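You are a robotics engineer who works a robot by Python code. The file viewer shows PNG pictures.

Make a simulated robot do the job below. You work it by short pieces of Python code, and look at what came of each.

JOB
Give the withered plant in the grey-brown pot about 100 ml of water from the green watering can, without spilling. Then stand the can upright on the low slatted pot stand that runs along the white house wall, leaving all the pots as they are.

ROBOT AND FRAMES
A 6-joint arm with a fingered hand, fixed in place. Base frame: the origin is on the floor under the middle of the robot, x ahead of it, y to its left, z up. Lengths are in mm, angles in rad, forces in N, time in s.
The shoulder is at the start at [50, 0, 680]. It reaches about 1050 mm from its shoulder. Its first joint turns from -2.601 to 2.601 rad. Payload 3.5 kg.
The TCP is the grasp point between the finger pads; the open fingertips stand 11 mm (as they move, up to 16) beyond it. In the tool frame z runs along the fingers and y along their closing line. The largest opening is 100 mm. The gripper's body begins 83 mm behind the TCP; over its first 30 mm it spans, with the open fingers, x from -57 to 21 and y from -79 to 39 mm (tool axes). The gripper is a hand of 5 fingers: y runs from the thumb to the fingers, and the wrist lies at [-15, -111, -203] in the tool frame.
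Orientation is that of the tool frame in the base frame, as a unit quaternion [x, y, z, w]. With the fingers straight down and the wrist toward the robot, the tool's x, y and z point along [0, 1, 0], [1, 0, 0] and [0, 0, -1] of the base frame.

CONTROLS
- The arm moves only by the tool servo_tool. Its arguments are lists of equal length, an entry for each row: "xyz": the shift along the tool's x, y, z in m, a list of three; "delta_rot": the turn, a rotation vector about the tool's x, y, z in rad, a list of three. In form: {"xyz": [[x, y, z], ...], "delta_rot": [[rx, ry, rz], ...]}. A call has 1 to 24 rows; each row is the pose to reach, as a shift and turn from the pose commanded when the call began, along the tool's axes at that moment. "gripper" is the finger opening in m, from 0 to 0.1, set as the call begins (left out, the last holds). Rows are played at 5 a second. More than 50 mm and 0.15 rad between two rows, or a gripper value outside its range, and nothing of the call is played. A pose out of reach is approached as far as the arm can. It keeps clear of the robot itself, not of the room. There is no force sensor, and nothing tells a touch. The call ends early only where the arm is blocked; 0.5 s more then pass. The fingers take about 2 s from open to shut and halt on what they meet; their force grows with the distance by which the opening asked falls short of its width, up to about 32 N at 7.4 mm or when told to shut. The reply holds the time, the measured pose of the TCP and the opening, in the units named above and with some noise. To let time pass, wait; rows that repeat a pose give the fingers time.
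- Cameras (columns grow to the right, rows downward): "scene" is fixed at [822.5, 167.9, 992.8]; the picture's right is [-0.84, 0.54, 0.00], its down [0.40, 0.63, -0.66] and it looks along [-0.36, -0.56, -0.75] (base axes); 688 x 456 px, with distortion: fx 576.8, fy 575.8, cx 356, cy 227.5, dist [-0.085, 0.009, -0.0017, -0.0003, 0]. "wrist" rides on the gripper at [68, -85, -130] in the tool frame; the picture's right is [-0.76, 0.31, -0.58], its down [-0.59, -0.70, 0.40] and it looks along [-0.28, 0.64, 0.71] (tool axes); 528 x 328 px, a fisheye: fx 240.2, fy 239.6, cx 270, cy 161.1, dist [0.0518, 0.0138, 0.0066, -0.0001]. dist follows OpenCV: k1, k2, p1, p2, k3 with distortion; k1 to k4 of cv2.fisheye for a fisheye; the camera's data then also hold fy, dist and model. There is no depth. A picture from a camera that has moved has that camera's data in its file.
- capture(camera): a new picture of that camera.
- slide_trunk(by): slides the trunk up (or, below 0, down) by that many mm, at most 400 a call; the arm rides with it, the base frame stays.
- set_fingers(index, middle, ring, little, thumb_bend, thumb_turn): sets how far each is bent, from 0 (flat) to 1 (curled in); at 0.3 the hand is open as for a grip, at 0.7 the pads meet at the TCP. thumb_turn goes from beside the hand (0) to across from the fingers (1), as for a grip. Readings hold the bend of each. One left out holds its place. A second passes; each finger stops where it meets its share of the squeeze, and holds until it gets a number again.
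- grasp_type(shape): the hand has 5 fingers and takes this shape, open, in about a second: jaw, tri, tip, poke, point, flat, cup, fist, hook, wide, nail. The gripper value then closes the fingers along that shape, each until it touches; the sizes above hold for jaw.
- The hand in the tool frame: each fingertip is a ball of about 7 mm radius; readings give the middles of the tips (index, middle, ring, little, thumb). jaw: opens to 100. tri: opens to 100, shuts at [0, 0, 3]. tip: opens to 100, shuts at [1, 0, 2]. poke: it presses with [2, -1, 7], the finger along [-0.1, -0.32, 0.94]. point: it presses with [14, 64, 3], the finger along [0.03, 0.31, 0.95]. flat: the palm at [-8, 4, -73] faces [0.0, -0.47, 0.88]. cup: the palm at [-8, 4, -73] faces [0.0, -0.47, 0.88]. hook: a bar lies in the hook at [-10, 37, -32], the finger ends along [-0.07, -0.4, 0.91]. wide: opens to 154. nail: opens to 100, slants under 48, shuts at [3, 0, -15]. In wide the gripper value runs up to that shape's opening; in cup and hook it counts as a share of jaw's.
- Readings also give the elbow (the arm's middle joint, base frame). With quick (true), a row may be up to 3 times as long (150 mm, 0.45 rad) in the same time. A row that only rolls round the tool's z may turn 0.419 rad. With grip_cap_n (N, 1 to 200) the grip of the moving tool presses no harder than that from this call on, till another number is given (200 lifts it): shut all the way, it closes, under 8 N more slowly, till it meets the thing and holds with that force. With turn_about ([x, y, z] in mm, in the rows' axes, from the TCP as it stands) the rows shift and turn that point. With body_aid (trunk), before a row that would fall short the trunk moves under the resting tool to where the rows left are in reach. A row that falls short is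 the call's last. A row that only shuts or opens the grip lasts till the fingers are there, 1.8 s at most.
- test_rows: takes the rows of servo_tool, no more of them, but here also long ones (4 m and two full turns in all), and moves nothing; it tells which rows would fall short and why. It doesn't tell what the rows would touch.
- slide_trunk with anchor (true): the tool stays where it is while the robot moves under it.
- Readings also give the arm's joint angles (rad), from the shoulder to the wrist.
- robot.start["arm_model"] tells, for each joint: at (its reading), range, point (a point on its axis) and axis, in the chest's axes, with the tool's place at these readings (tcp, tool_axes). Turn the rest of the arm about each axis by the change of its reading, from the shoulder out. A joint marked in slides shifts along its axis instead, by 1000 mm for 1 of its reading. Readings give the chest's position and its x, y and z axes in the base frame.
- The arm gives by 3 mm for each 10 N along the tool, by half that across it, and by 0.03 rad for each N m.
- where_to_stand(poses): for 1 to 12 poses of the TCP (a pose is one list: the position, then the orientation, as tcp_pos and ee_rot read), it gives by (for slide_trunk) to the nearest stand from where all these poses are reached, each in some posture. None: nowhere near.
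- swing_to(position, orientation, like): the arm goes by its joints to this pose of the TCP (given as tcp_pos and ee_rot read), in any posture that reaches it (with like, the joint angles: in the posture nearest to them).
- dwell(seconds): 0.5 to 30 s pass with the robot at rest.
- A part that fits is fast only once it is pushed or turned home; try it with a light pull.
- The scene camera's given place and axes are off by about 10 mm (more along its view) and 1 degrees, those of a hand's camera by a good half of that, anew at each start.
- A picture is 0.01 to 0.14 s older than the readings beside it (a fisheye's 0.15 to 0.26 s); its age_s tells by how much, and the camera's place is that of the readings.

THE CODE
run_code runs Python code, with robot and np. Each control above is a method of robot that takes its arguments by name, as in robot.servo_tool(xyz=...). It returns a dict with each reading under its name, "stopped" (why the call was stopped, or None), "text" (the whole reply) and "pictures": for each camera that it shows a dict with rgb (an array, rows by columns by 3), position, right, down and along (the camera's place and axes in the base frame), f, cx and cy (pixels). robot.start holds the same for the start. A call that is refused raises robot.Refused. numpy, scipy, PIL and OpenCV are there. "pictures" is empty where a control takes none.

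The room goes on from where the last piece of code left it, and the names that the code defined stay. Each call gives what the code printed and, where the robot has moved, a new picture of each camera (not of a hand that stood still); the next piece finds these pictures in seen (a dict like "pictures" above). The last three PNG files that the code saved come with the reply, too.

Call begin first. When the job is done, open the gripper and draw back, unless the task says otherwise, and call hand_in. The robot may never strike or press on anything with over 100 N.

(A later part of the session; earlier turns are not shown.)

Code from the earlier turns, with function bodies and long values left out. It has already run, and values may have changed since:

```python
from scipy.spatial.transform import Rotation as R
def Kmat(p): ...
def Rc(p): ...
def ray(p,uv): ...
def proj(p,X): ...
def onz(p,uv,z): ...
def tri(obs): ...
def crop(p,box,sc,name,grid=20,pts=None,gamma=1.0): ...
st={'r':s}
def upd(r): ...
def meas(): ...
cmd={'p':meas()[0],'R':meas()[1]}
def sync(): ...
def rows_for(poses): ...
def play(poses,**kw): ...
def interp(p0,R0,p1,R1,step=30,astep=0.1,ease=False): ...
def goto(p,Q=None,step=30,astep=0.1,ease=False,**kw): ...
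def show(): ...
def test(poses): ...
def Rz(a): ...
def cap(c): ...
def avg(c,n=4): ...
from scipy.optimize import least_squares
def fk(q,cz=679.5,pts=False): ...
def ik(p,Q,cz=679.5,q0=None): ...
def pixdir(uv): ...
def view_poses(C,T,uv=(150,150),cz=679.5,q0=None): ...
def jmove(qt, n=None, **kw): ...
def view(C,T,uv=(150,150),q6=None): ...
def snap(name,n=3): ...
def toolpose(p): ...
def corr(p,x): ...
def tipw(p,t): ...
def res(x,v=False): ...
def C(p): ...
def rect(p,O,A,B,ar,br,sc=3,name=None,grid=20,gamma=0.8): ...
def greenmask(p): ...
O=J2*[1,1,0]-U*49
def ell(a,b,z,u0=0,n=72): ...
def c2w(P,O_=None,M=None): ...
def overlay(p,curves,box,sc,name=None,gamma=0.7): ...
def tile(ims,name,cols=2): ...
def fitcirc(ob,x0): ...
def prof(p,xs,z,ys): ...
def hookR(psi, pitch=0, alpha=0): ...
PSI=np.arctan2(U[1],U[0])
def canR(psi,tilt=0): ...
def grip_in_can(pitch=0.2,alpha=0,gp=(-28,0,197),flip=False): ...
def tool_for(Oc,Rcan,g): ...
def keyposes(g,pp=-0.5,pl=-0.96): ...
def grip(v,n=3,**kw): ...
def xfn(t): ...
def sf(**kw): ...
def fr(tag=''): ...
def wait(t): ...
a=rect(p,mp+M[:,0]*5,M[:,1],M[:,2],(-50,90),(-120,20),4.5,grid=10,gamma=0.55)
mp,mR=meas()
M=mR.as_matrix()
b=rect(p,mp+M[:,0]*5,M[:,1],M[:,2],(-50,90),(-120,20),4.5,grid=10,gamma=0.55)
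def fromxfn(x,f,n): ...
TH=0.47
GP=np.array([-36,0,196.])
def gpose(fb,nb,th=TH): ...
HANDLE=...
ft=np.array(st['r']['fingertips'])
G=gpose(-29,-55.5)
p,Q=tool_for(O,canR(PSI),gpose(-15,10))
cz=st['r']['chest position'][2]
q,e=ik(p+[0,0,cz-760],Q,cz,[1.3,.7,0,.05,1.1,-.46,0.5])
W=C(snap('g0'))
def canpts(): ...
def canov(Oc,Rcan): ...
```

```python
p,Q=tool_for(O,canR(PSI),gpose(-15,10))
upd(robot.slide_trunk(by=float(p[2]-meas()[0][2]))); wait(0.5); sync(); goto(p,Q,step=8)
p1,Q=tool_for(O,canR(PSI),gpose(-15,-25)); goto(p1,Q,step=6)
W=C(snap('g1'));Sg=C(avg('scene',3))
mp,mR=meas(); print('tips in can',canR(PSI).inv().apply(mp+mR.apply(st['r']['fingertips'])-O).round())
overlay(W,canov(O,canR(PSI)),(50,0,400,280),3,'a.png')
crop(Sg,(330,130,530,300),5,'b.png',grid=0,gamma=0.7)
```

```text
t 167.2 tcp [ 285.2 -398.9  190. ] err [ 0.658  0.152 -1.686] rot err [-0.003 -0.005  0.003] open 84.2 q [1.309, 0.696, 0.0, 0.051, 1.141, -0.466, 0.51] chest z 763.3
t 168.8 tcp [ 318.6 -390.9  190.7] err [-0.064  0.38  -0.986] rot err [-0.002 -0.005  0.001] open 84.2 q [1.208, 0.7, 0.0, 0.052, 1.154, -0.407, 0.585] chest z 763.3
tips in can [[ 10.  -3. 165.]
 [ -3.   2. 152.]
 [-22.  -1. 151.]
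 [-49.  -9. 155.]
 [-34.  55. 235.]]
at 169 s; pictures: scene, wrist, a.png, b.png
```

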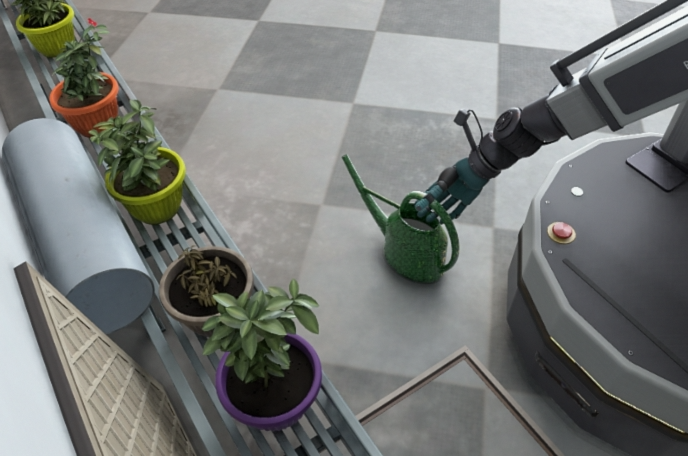

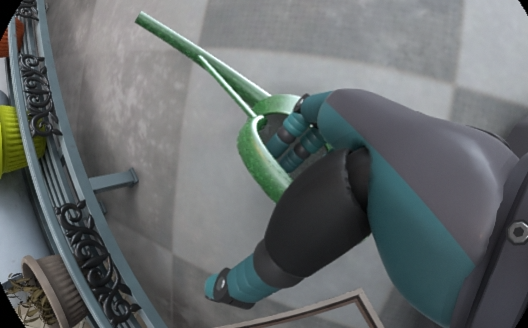

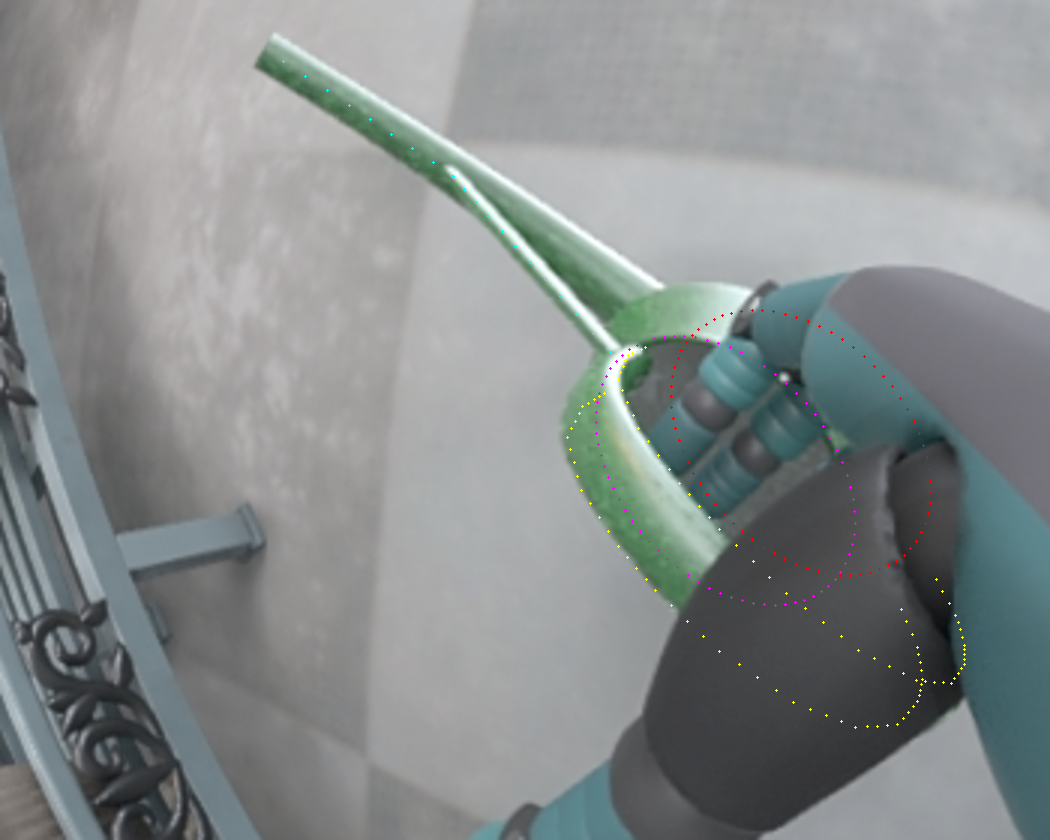

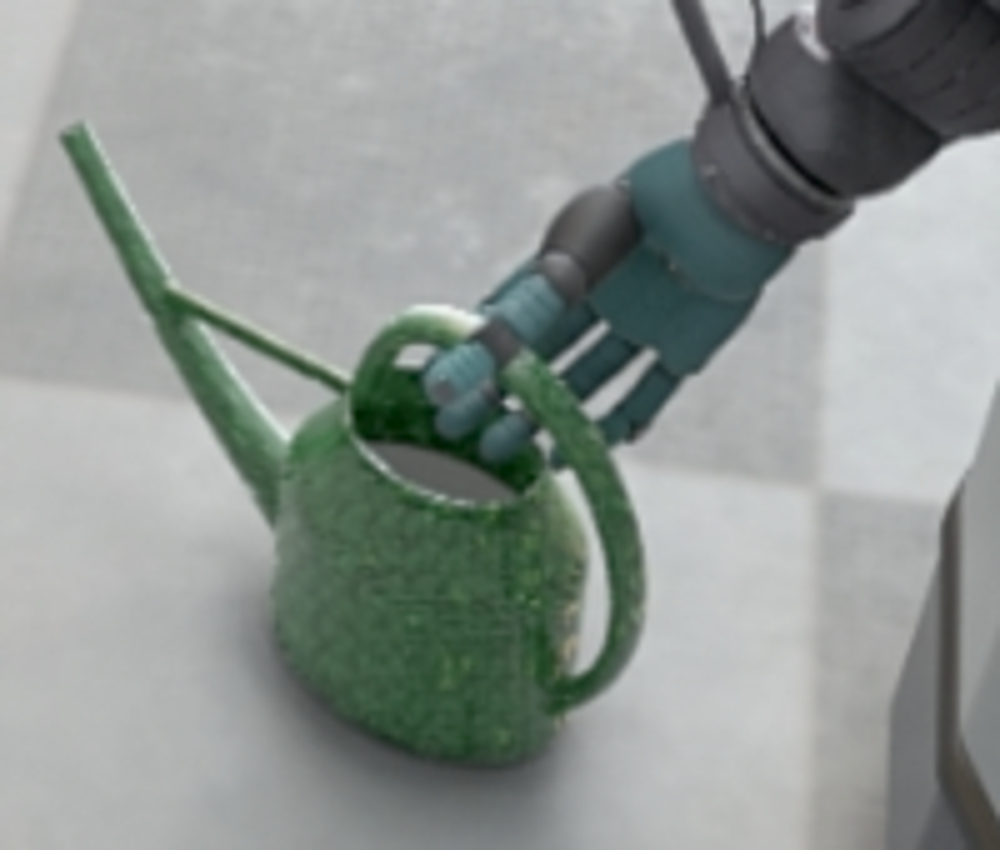

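```python
p1,Q=tool_for(O,canR(PSI),gpose(-16,-54)); goto(p1,Q,step=5)
sf(index=0.65,middle=0.65,ring=0.65,little=0.62); wait(0.5); fr()
p1,Q=tool_for(O,canR(PSI),gpose(-28,-54)); goto(p1,Q,step=4)
sf(index=0.8,middle=0.8,ring=0.8,little=0.8); wait(1); fr()
W=C(snap('g2'));Sg=C(avg('scene',3))
mp,mR=meas(); print('tips in can',canR(PSI).inv().apply(mp+mR.apply(st['r']['fingertips'])-O).round())
overlay(W,canov(O,canR(PSI)),(50,0,400,280),3,'a.png')
crop(Sg,(330,130,530,300),5,'b.png',grid=0,gamma=0.7)
```

```text
t 171.0 tcp [ 346.1 -383.7  191. ] err [-0.937  1.582  0.206] rot err [-0.004 -0.005 -0.   ] open 84.2 q [1.124, 0.705, 0.0, 0.056, 1.15, -0.361, 0.654] chest z 763.3
 172.7 53.6 [0.7, 0.65, 0.65, 0.73, 0.3, 1.0] [[6.0, 9.0, -4.0], [-11.0, 13.0, -2.0], [-27.0, 12.0, -7.0], [-47.0, -3.0, -15.0], [-0.0, -49.0, 30.0]]
t 173.8 tcp [ 348.2 -388.9  179.5] err [-0.044  1.68  -0.597] rot err [-0.003 -0.009 -0.001] open 62.3 q [1.127, 0.7, 0.0, 0.068, 1.169, -0.361, 0.635] chest z 763.4
 176.1 51.5 [0.69, 0.8, 0.8, 0.78, 0.3, 1.0] [[6.0, 8.0, -2.0], [-10.0, -12.0, -4.0], [-25.0, -15.0, -7.0], [-39.0, -13.0, -14.0], [-0.0, -49.0, 30.0]]
tips in can [[  4.  52. 174.]
 [-20.  50. 184.]
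 [-35.  47. 180.]
 [-46.  40. 171.]
 [-28.  84. 222.]]
at 177 s; pictures: scene, wrist, a.png, b.png
```

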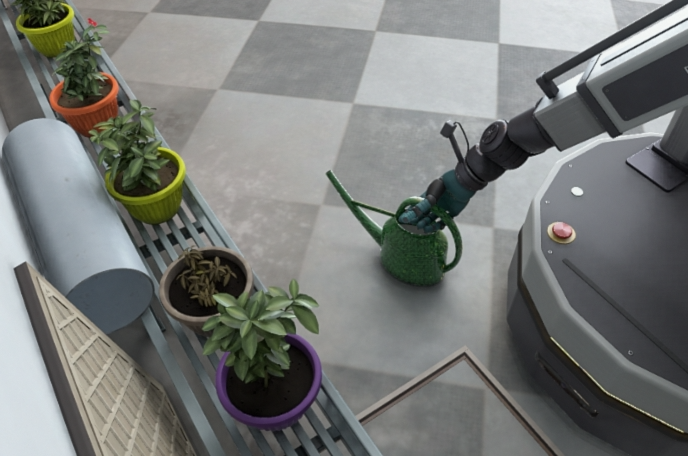

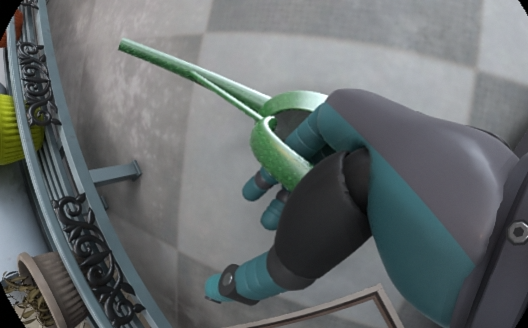

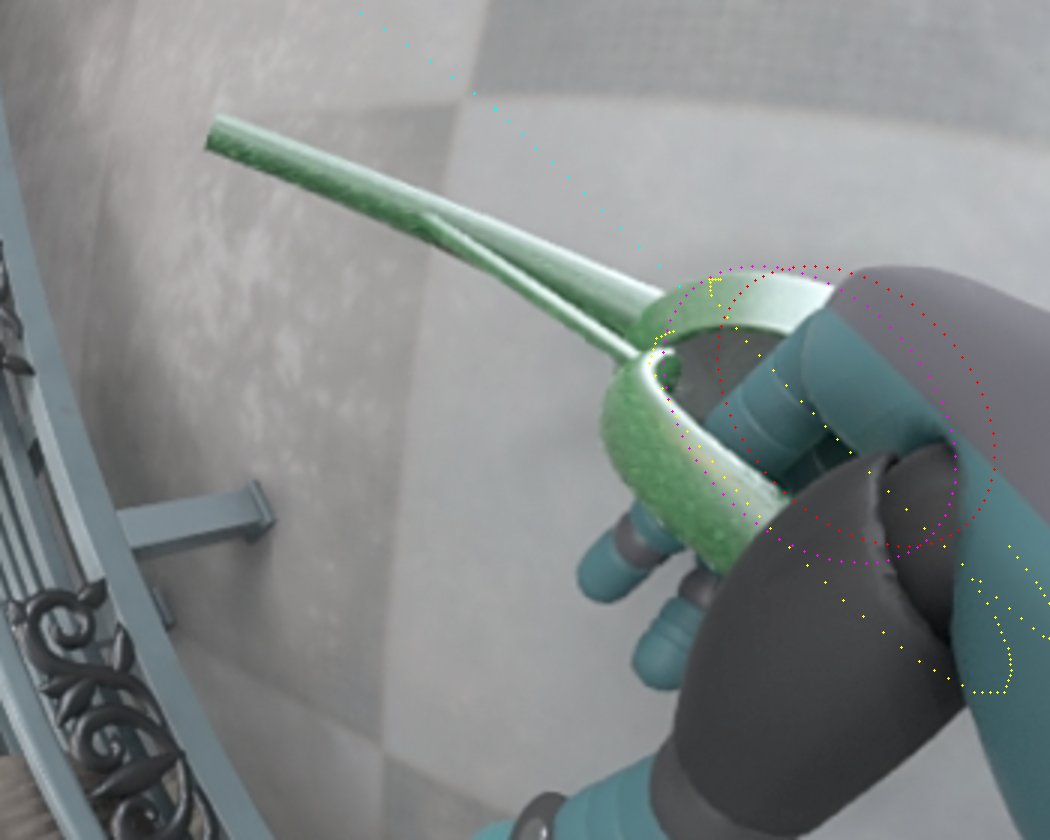

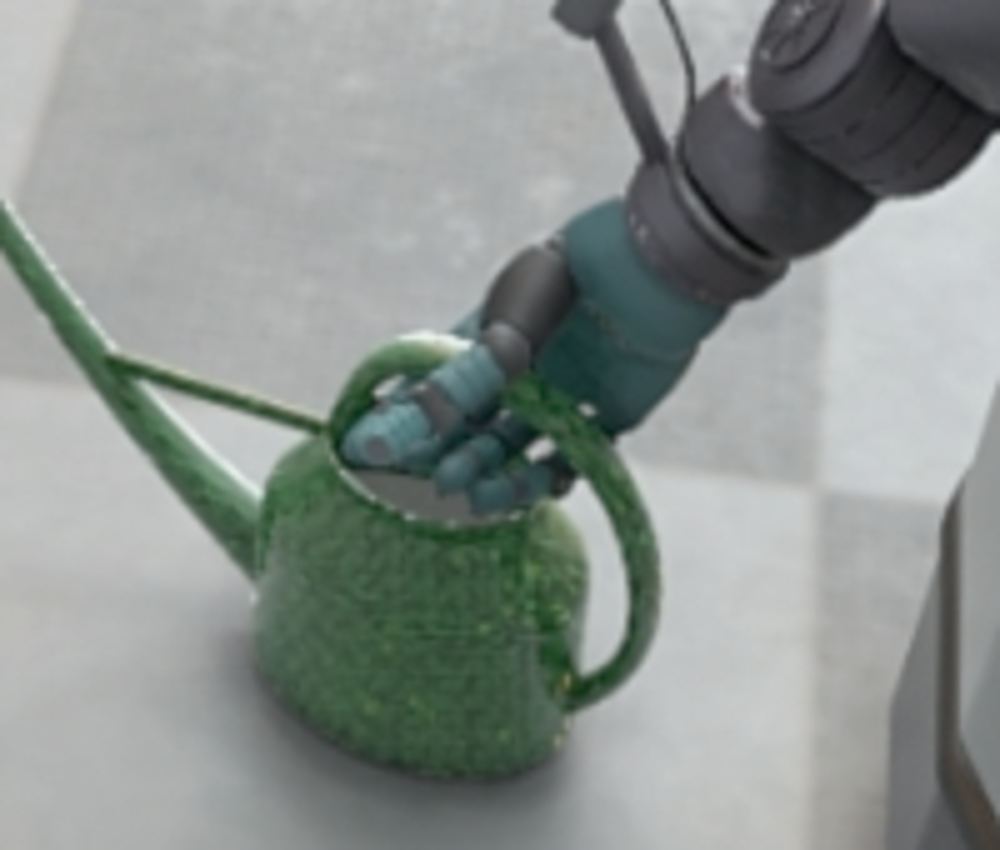

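```python
FEAT=dict(tip=[207,0,176.],j2=[49,0,132.6],j1=[151,0,118.])
def fitpose(ob,O0,R0,wr=(0.3,0.3,0.5),wz=None):
    def f(x):
        Rn=R0*R.from_rotvec(x[3:]); On=O0+x[:3]; r=[]
        for p,k,uv in ob: r+=list(proj(p,On+Rn.apply(FEAT[k] if isinstance(k,str) else k))-uv)
        r+=list(x[3:]/np.array(wr))
        if wz: r.append(On[2]/wz)
        return np.array(r)
    o=least_squares(f,np.zeros(6),x_scale=[1,1,1,.005,.005,.005]); Rn=R0*R.from_rotvec(o.x[3:]); On=O0+o.x[:3]
    print('O',On,'yaw,pitch,roll',Rn.as_euler('ZYX',degrees=True),'res',o.fun.round(1)); return On,Rn
Oc,Rcan=fitpose([(W,'tip',(121,44)),(W,'j2',(261,118.5)),(W,'j1',(192,74)),(Sg,'tip',(329,172)),(Sg,'j2',(396,215.5)),(Sg,'j1',(352,201.5))],O,canR(PSI),wz=1)
overlay(W,canov(Oc,Rcan),(50,0,400,280),3,'a.png'); overlay(Sg,canov(Oc,Rcan),(310,130,510,300),5,'b.png')
def handle_in_hand(Oc,Rcan):
    mp,mR=meas(); H=np.c_[HANDLE[:,0],np.zeros(len(HANDLE)),HANDLE[:,1]]
    return xfn(mR.inv().apply(Oc+Rcan.apply(H)-mp))
print(handle_in_hand(Oc,Rcan).tolist())
```

```text
O [ 307.173 -400.074    0.158] yaw,pitch,roll [-63.89    0.556   0.318] res [-0.1 -0.6  1.5  0.9 -0.  -0.3 -1.8  0.  -1.  -0.9 -0.7  0.1  0.   0.   0.5  0.2]
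[[17.0, 57.0, -34.0], [23.0, 35.0, -35.0], [25.0, 10.0, -37.0], [19.0, -9.0, -40.0], [8.0, -20.0, -44.0], [-2.0, -27.0, -46.0], [-18.0, -32.0, -51.0], [-40.0, -33.0, -55.0], [-64.0, -26.0, -60.0], [-87.0, -10.0, -63.0], [-108.0, 13.0, -65.0], [-121.0, 32.0, -66.0], [-131.0, 58.0, -65.0], [-133.0, 92.0, -62.0]]
at 177 s; pictures: a.png, b.png
```

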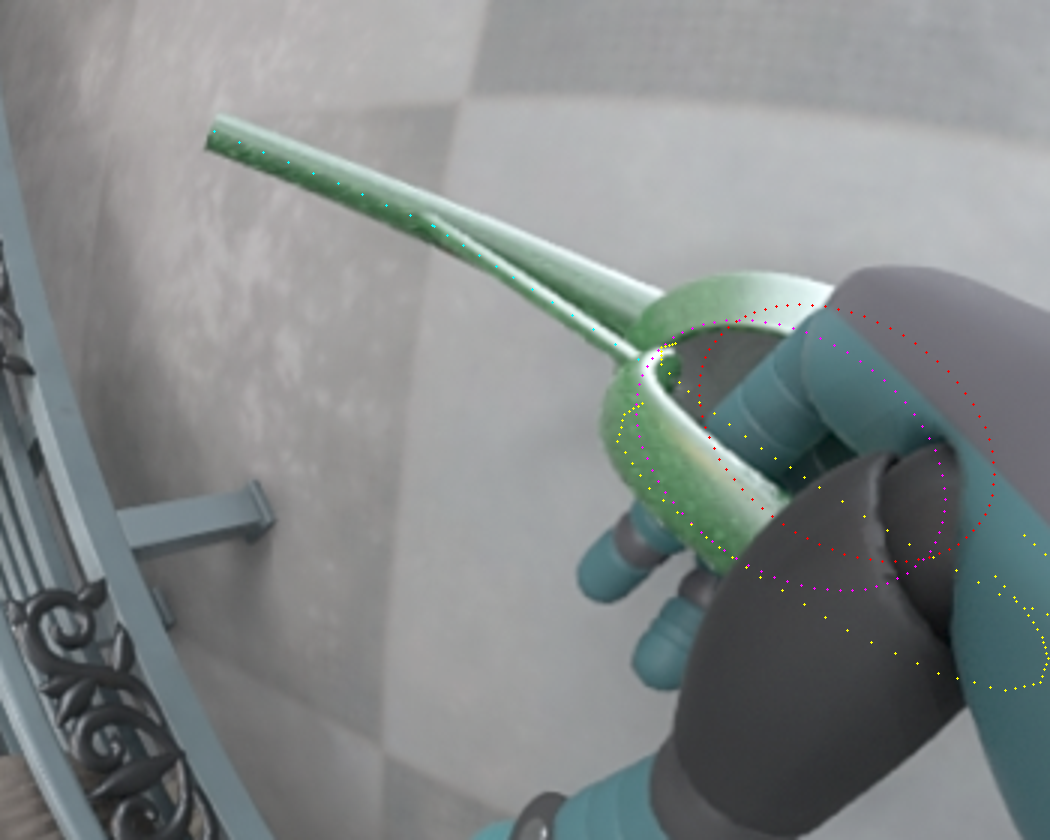

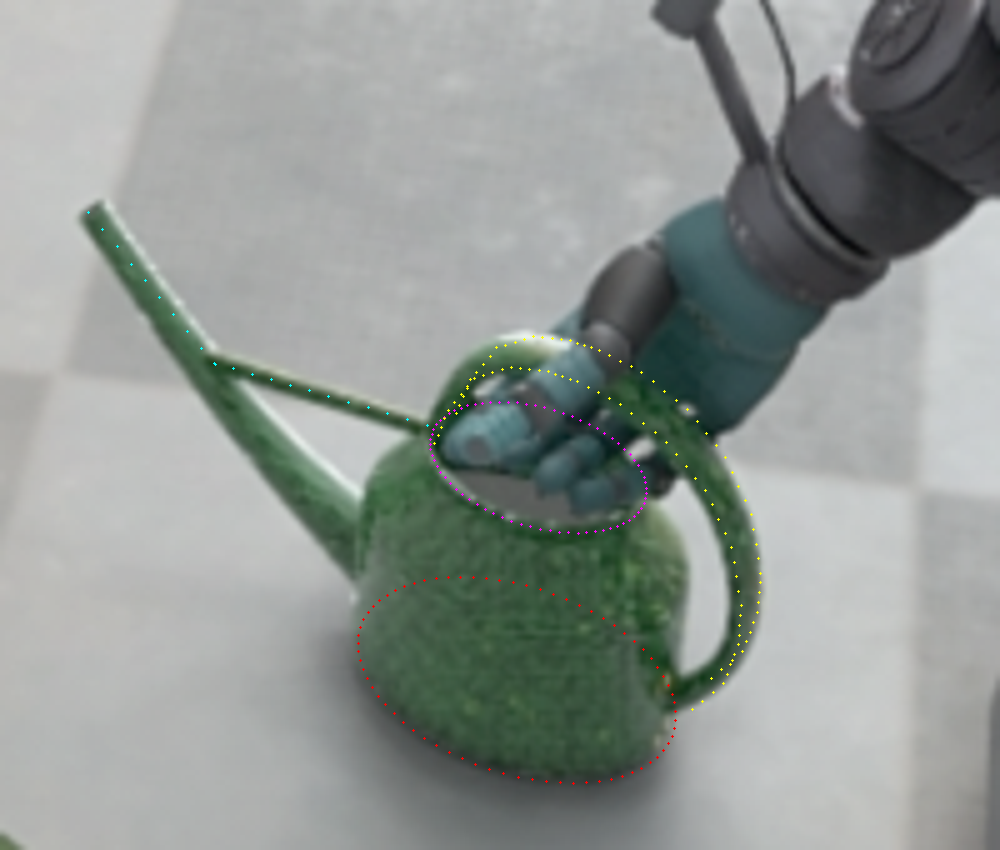

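```python
sf(thumb_turn=0.0,thumb_bend=0.3); wait(1); fr()
W=C(snap('g3'));Sg=C(avg('scene',3))
overlay(W,canov(Oc,Rcan),(50,0,450,328),3,'a.png'); overlay(Sg,canov(Oc,Rcan),(310,130,510,300),5,'b.png')
```

```text
178.9 72.5 [0.69, 0.8, 0.8, 0.78, 0.3, 0.64] [[6.0, 8.0, -2.0], [-10.0, -12.0, -4.0], [-25.0, -15.0, -7.0], [-39.0, -13.0, -14.0], [63.0, -56.0, 13.0]]
at 179 s; pictures: scene, wrist, a.png, b.png
```

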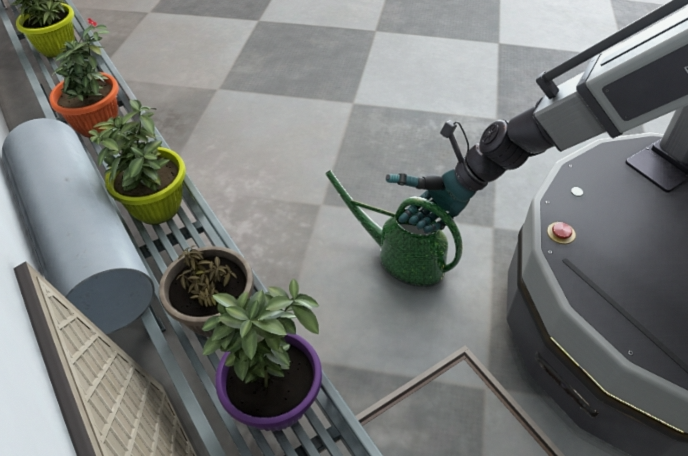

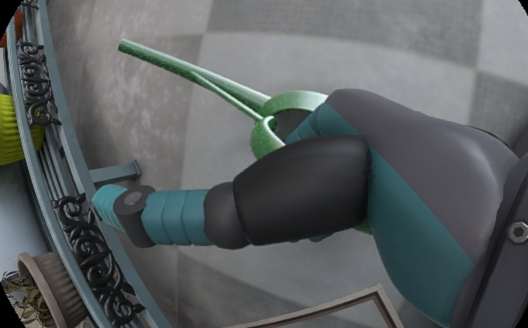

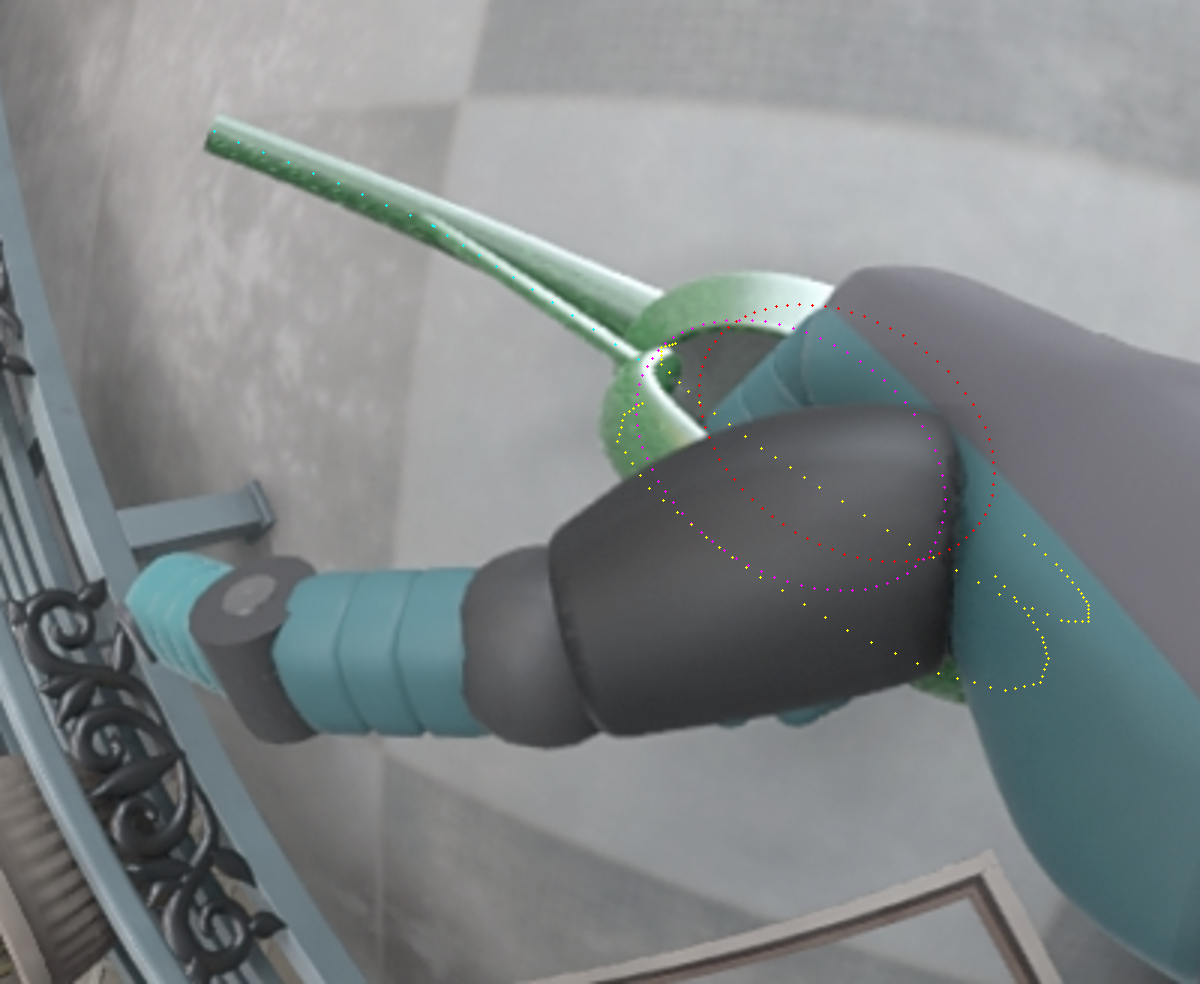

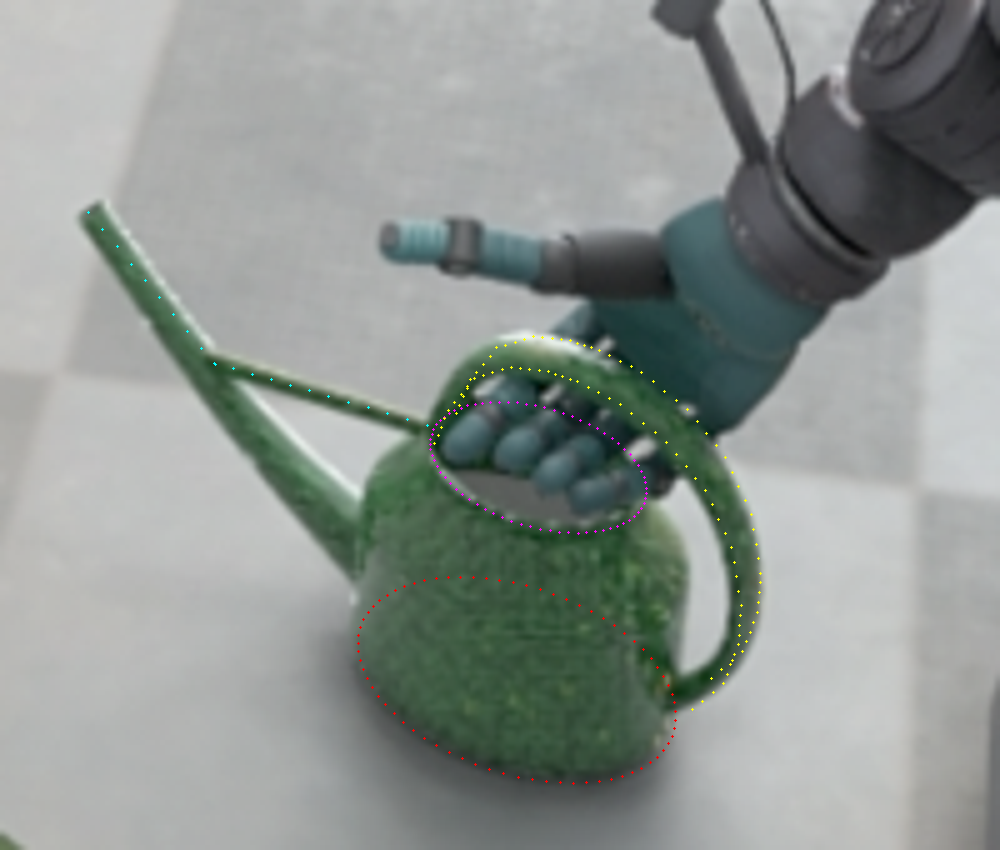

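```python
O1=Oc*[1,1,0]; PSI1=Rcan.as_euler('ZYX')[0]
goto(cmd['p']-cmd['R'].apply([6,0,0]),step=2)
GP=np.array([-44,0,192.5])
p1,Q=tool_for(O1,canR(PSI1),gpose(-29,-52,0.5)); print(ik(p1,Q,763)); print(test([(p1,Q)]))
goto(p1,Q,step=2,astep=0.03); fr()
sf(index=0.85,middle=0.85,ring=0.85,little=0.85); wait(1.5); fr()
W=C(snap('g4'));Sg=C(avg('scene',3))
overlay(W,canov(Oc,Rcan),(50,0,450,328),3,'a.png'); overlay(Sg,canov(Oc,Rcan),(310,130,510,300),5,'b.png')
```

```text
t 180.6 tcp [ 347.  -384.8  177.4] err [-0.056  0.564  0.021] rot err [-0.003 -0.01   0.002] open 108.1 q [1.127, 0.689, 0.0, 0.066, 1.203, -0.36, 0.6] chest z 763.3
(array([ 1.168,  0.696,  0.   ,  0.072,  1.159, -0.505,  0.412]), np.float64(1.4004241213050843e-12))
every row is in reach
fingertips at the last pose, as now bent (base frame): [[350.0, -372.0, 176.0], [337.0, -355.0, 181.0], [328.0, -342.0, 177.0], [316.0, -331.0, 177.0], [339.0, -438.0, 279.0]]
t 183.1 tcp [ 347.8 -364.5  175.1] err [-0.539  1.426 -1.542] rot err [-0.002 -0.008  0.   ] open 113.7 q [1.175, 0.691, 0.0, 0.073, 1.178, -0.511, 0.391] chest z 763.3
 183.1 113.7 [0.75, 0.8, 0.8, 0.8, 0.3, 0.11] [[6.0, -3.0, -1.0], [-10.0, -12.0, -4.0], [-25.0, -15.0, -7.0], [-42.0, -17.0, -13.0], [106.0, -61.0, -57.0]]
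 185.9 114.0 [0.75, 0.85, 0.85, 0.85, 0.3, 0.11] [[6.0, -2.0, -2.0], [-9.0, -21.0, -9.0], [-24.0, -24.0, -13.0], [-40.0, -25.0, -16.0], [106.0, -61.0, -57.0]]
at 186 s; pictures: scene, wrist, a.png, b.png
```

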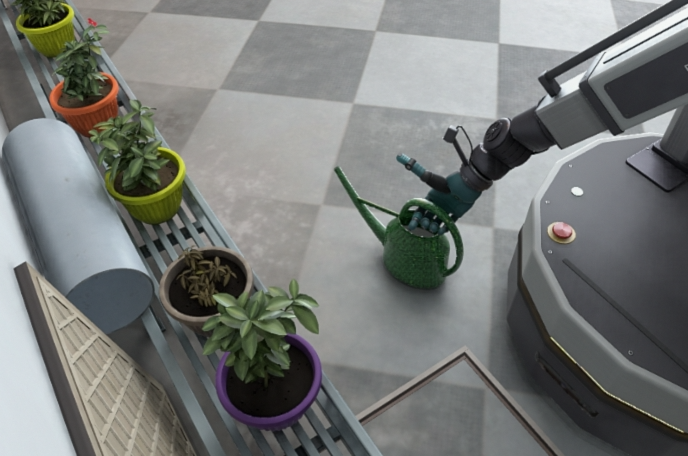

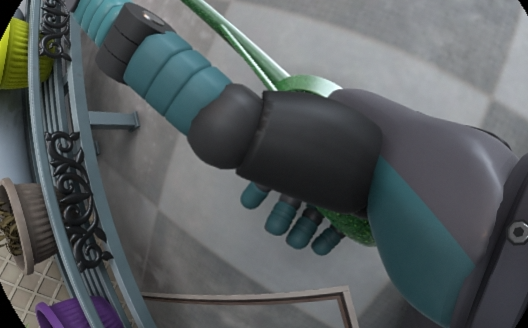

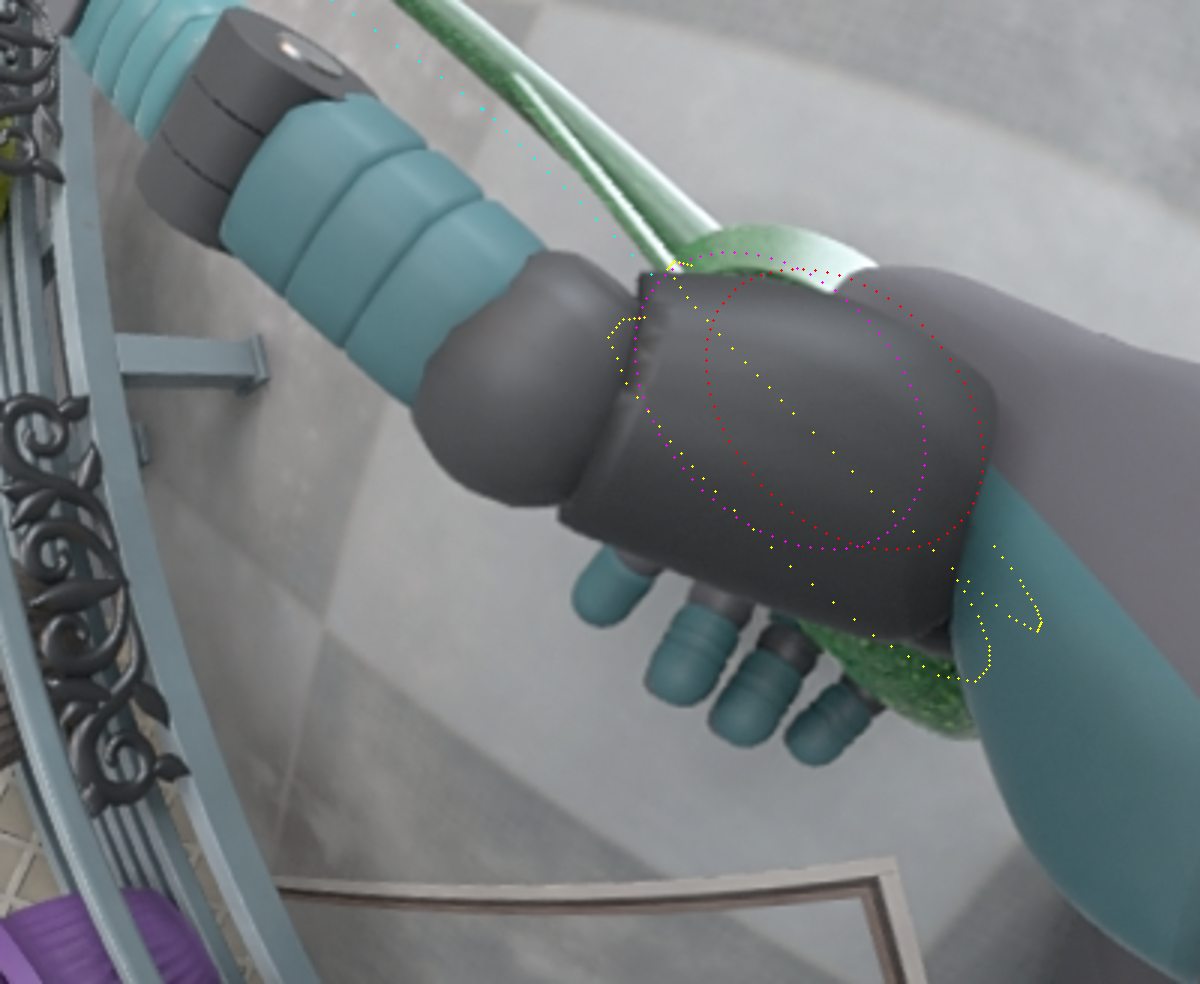

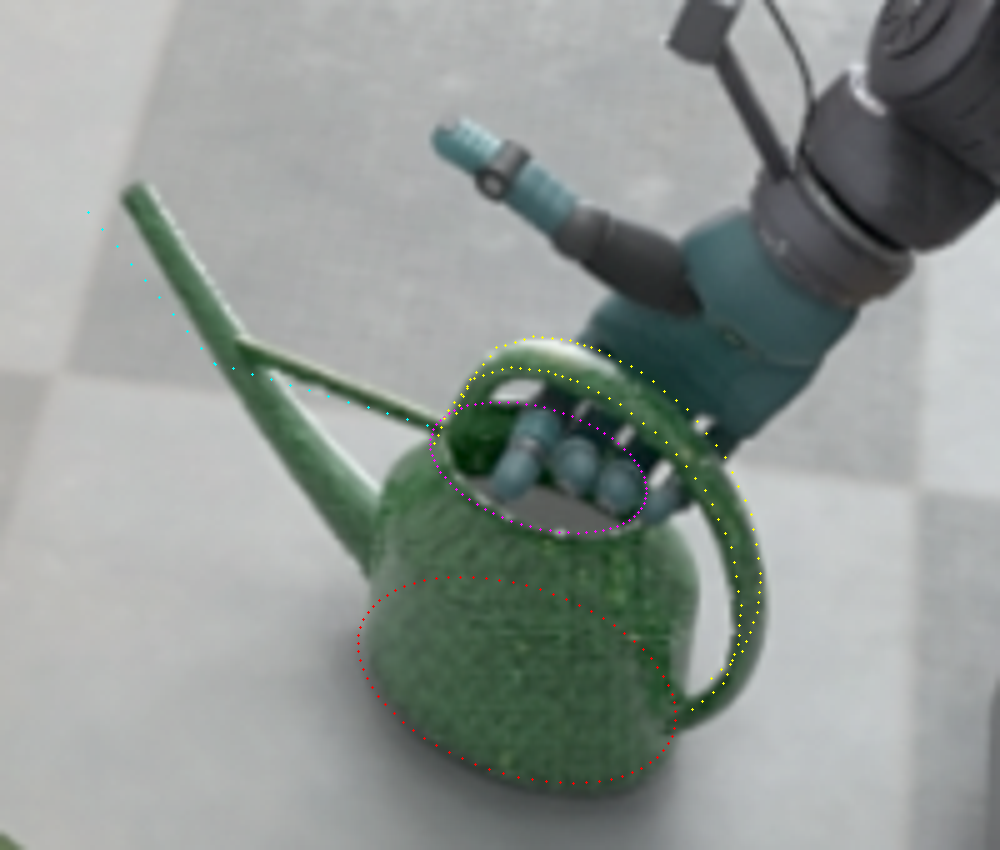

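```python
FEAT['j1']=[151,0,119.]
Oc,Rcan=fitpose([(W,'j2',(275,88)),(W,'j1',(222,26)),(Sg,'tip',(336.5,168)),(Sg,'j2',(398.5,215)),(Sg,'j1',(358,198.5))],Oc,Rcan,wz=1)
print(handle_in_hand(Oc,Rcan).tolist())
mp,mR=meas(); print('tips in can',Rcan.inv().apply(mp+mR.apply(st['r']['fingertips'])-Oc).round())
print('rim in hand',xfn(mR.inv().apply(Oc+Rcan.apply(ell(45,31,135,n=12))-mp)).tolist())
wait(2); fr()
overlay(W,canov(Oc,Rcan),(50,0,450,328),3,'a.png'); overlay(Sg,canov(Oc,Rcan),(360,160,490,300),7,'b.png',gamma=0.55)
```

```text
O [ 314.684 -390.043    0.072] yaw,pitch,roll [-70.026   2.169   5.361] res [ 0.5  0.8  0.4 -0.3 -0.6 -0.7 -0.5 -1.  -1.   0.5  0.3  0.1 -0.2  0.1]
[[26.0, 62.0, -59.0], [33.0, 41.0, -60.0], [36.0, 16.0, -61.0], [30.0, -4.0, -61.0], [20.0, -16.0, -60.0], [10.0, -23.0, -59.0], [-7.0, -29.0, -56.0], [-29.0, -31.0, -53.0], [-53.0, -26.0, -50.0], [-77.0, -11.0, -46.0], [-99.0, 10.0, -43.0], [-113.0, 29.0, -40.0], [-124.0, 54.0, -38.0], [-128.0, 88.0, -37.0]]
tips in can [[-14.  55. 175.]
 [-37.  46. 184.]
 [-51.  41. 180.]
 [-65.  35. 172.]
 [ 46.  16. 281.]]
rim in hand [[29.0, 64.0, -59.0], [26.0, 61.0, -43.0], [14.0, 52.0, -30.0], [-5.0, 41.0, -24.0], [-25.0, 29.0, -25.0], [-40.0, 21.0, -35.0], [-47.0, 18.0, -50.0], [-44.0, 22.0, -66.0], [-32.0, 30.0, -79.0], [-13.0, 42.0, -85.0], [6.0, 53.0, -83.0], [22.0, 62.0, -74.0]]
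 188.4 114.0 [0.75, 0.85, 0.85, 0.85, 0.3, 0.11] [[6.0, -2.0, -2.0], [-9.0, -21.0, -9.0], [-24.0, -24.0, -13.0], [-40.0, -25.0, -16.0], [106.0, -61.0, -57.0]]
at 188 s; pictures: scene, wrist, a.png, b.png
```

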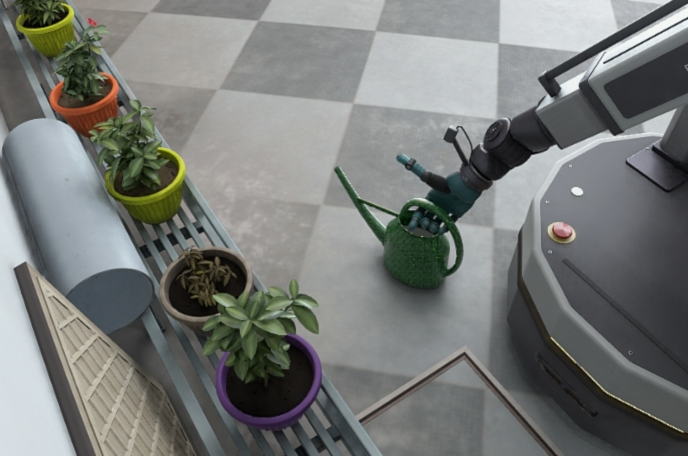

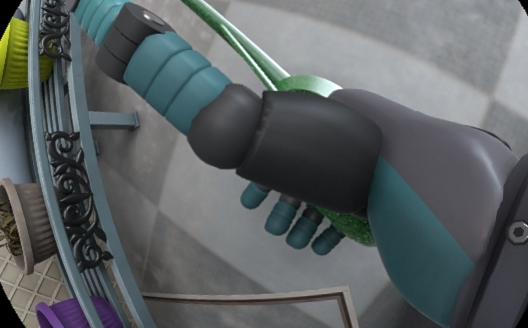

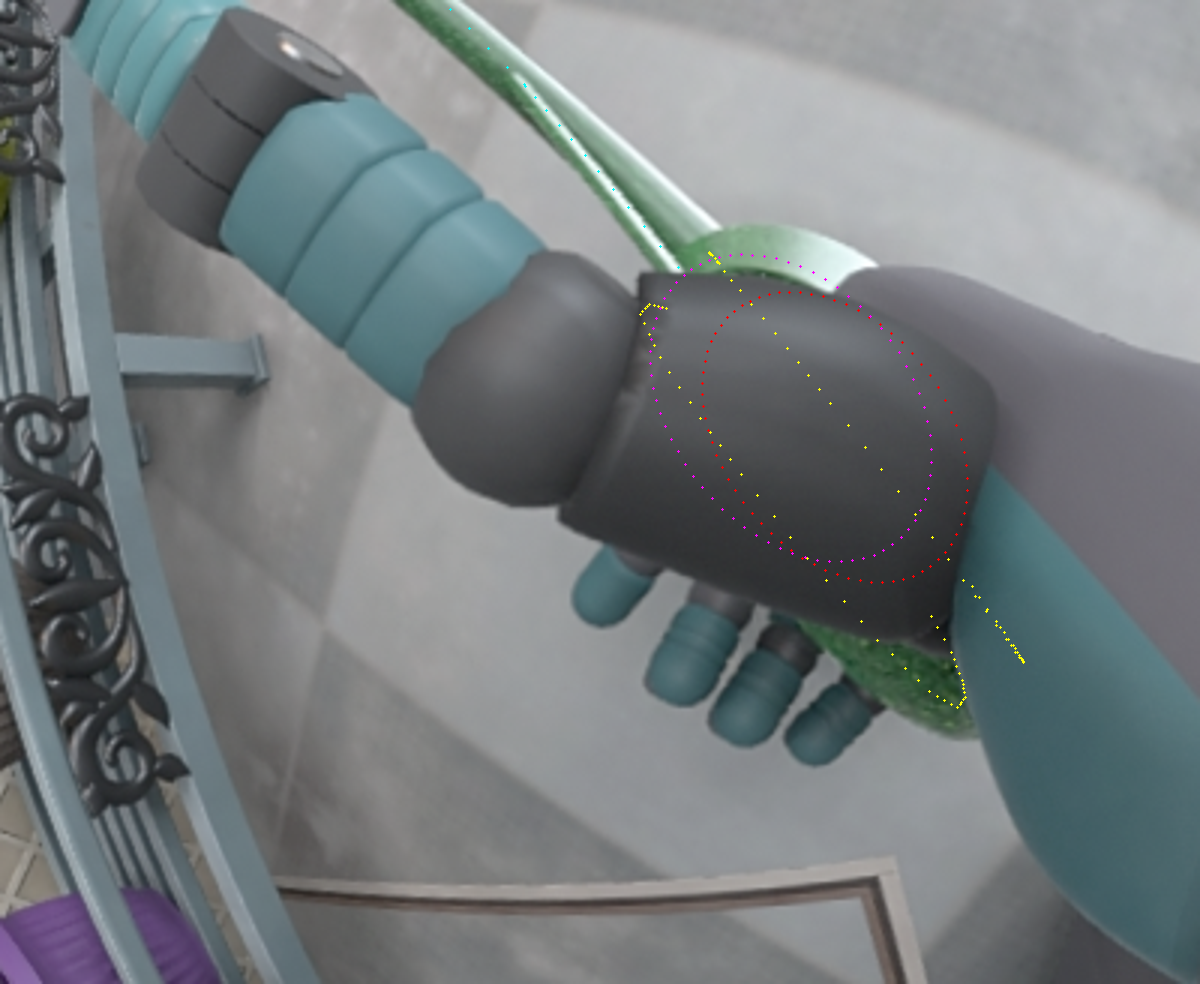

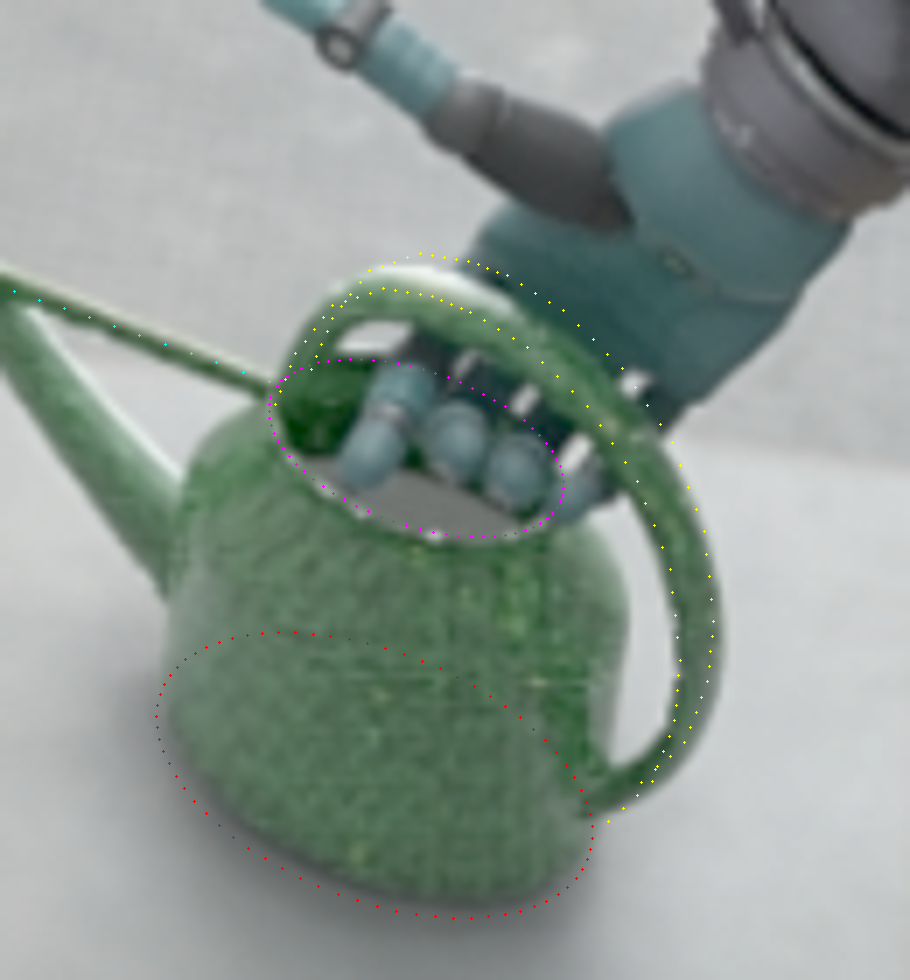

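```python
sf(index=1,middle=1,ring=1,little=1); fr()
for i in range(3): wait(1); fr()
W=C(snap('g5'));Sg=C(avg('scene',3)); show()
overlay(W,canov(Oc,Rcan),(50,0,450,328),3,'a.png'); overlay(Sg,canov(Oc,Rcan),(320,150,490,300),6,'b.png',gamma=0.55)
```

```text
189.7 106.1 [0.84, 1.0, 0.99, 0.93, 0.3, 0.11] [[4.0, -20.0, -8.0], [-11.0, -37.0, -29.0], [-23.0, -42.0, -33.0], [-36.0, -38.0, -26.0], [106.0, -61.0, -57.0]]
 190.7 105.5 [0.85, 1.0, 0.99, 0.94, 0.3, 0.11] [[4.0, -20.0, -9.0], [-10.0, -38.0, -30.0], [-23.0, -43.0, -31.0], [-35.0, -39.0, -29.0], [106.0, -61.0, -57.0]]
 191.7 105.5 [0.85, 1.0, 1.0, 0.94, 0.3, 0.11] [[4.0, -20.0, -9.0], [-10.0, -38.0, -30.0], [-23.0, -42.0, -34.0], [-35.0, -39.0, -29.0], [106.0, -61.0, -57.0]]
 192.7 105.5 [0.85, 1.0, 1.0, 0.94, 0.3, 0.11] [[4.0, -20.0, -9.0], [-10.0, -38.0, -30.0], [-23.0, -42.0, -34.0], [-35.0, -39.0, -29.0], [106.0, -61.0, -57.0]]
t 192.7 tcp [ 347.8 -364.5  175. ] err [-0.539  1.426 -1.642] rot err [ 0.    -0.01  -0.002] open 105.5 q [1.175, 0.691, 0.0, 0.073, 1.18, -0.511, 0.389] chest z 763.3
at 193 s; pictures: scene, wrist, a.png, b.png
```

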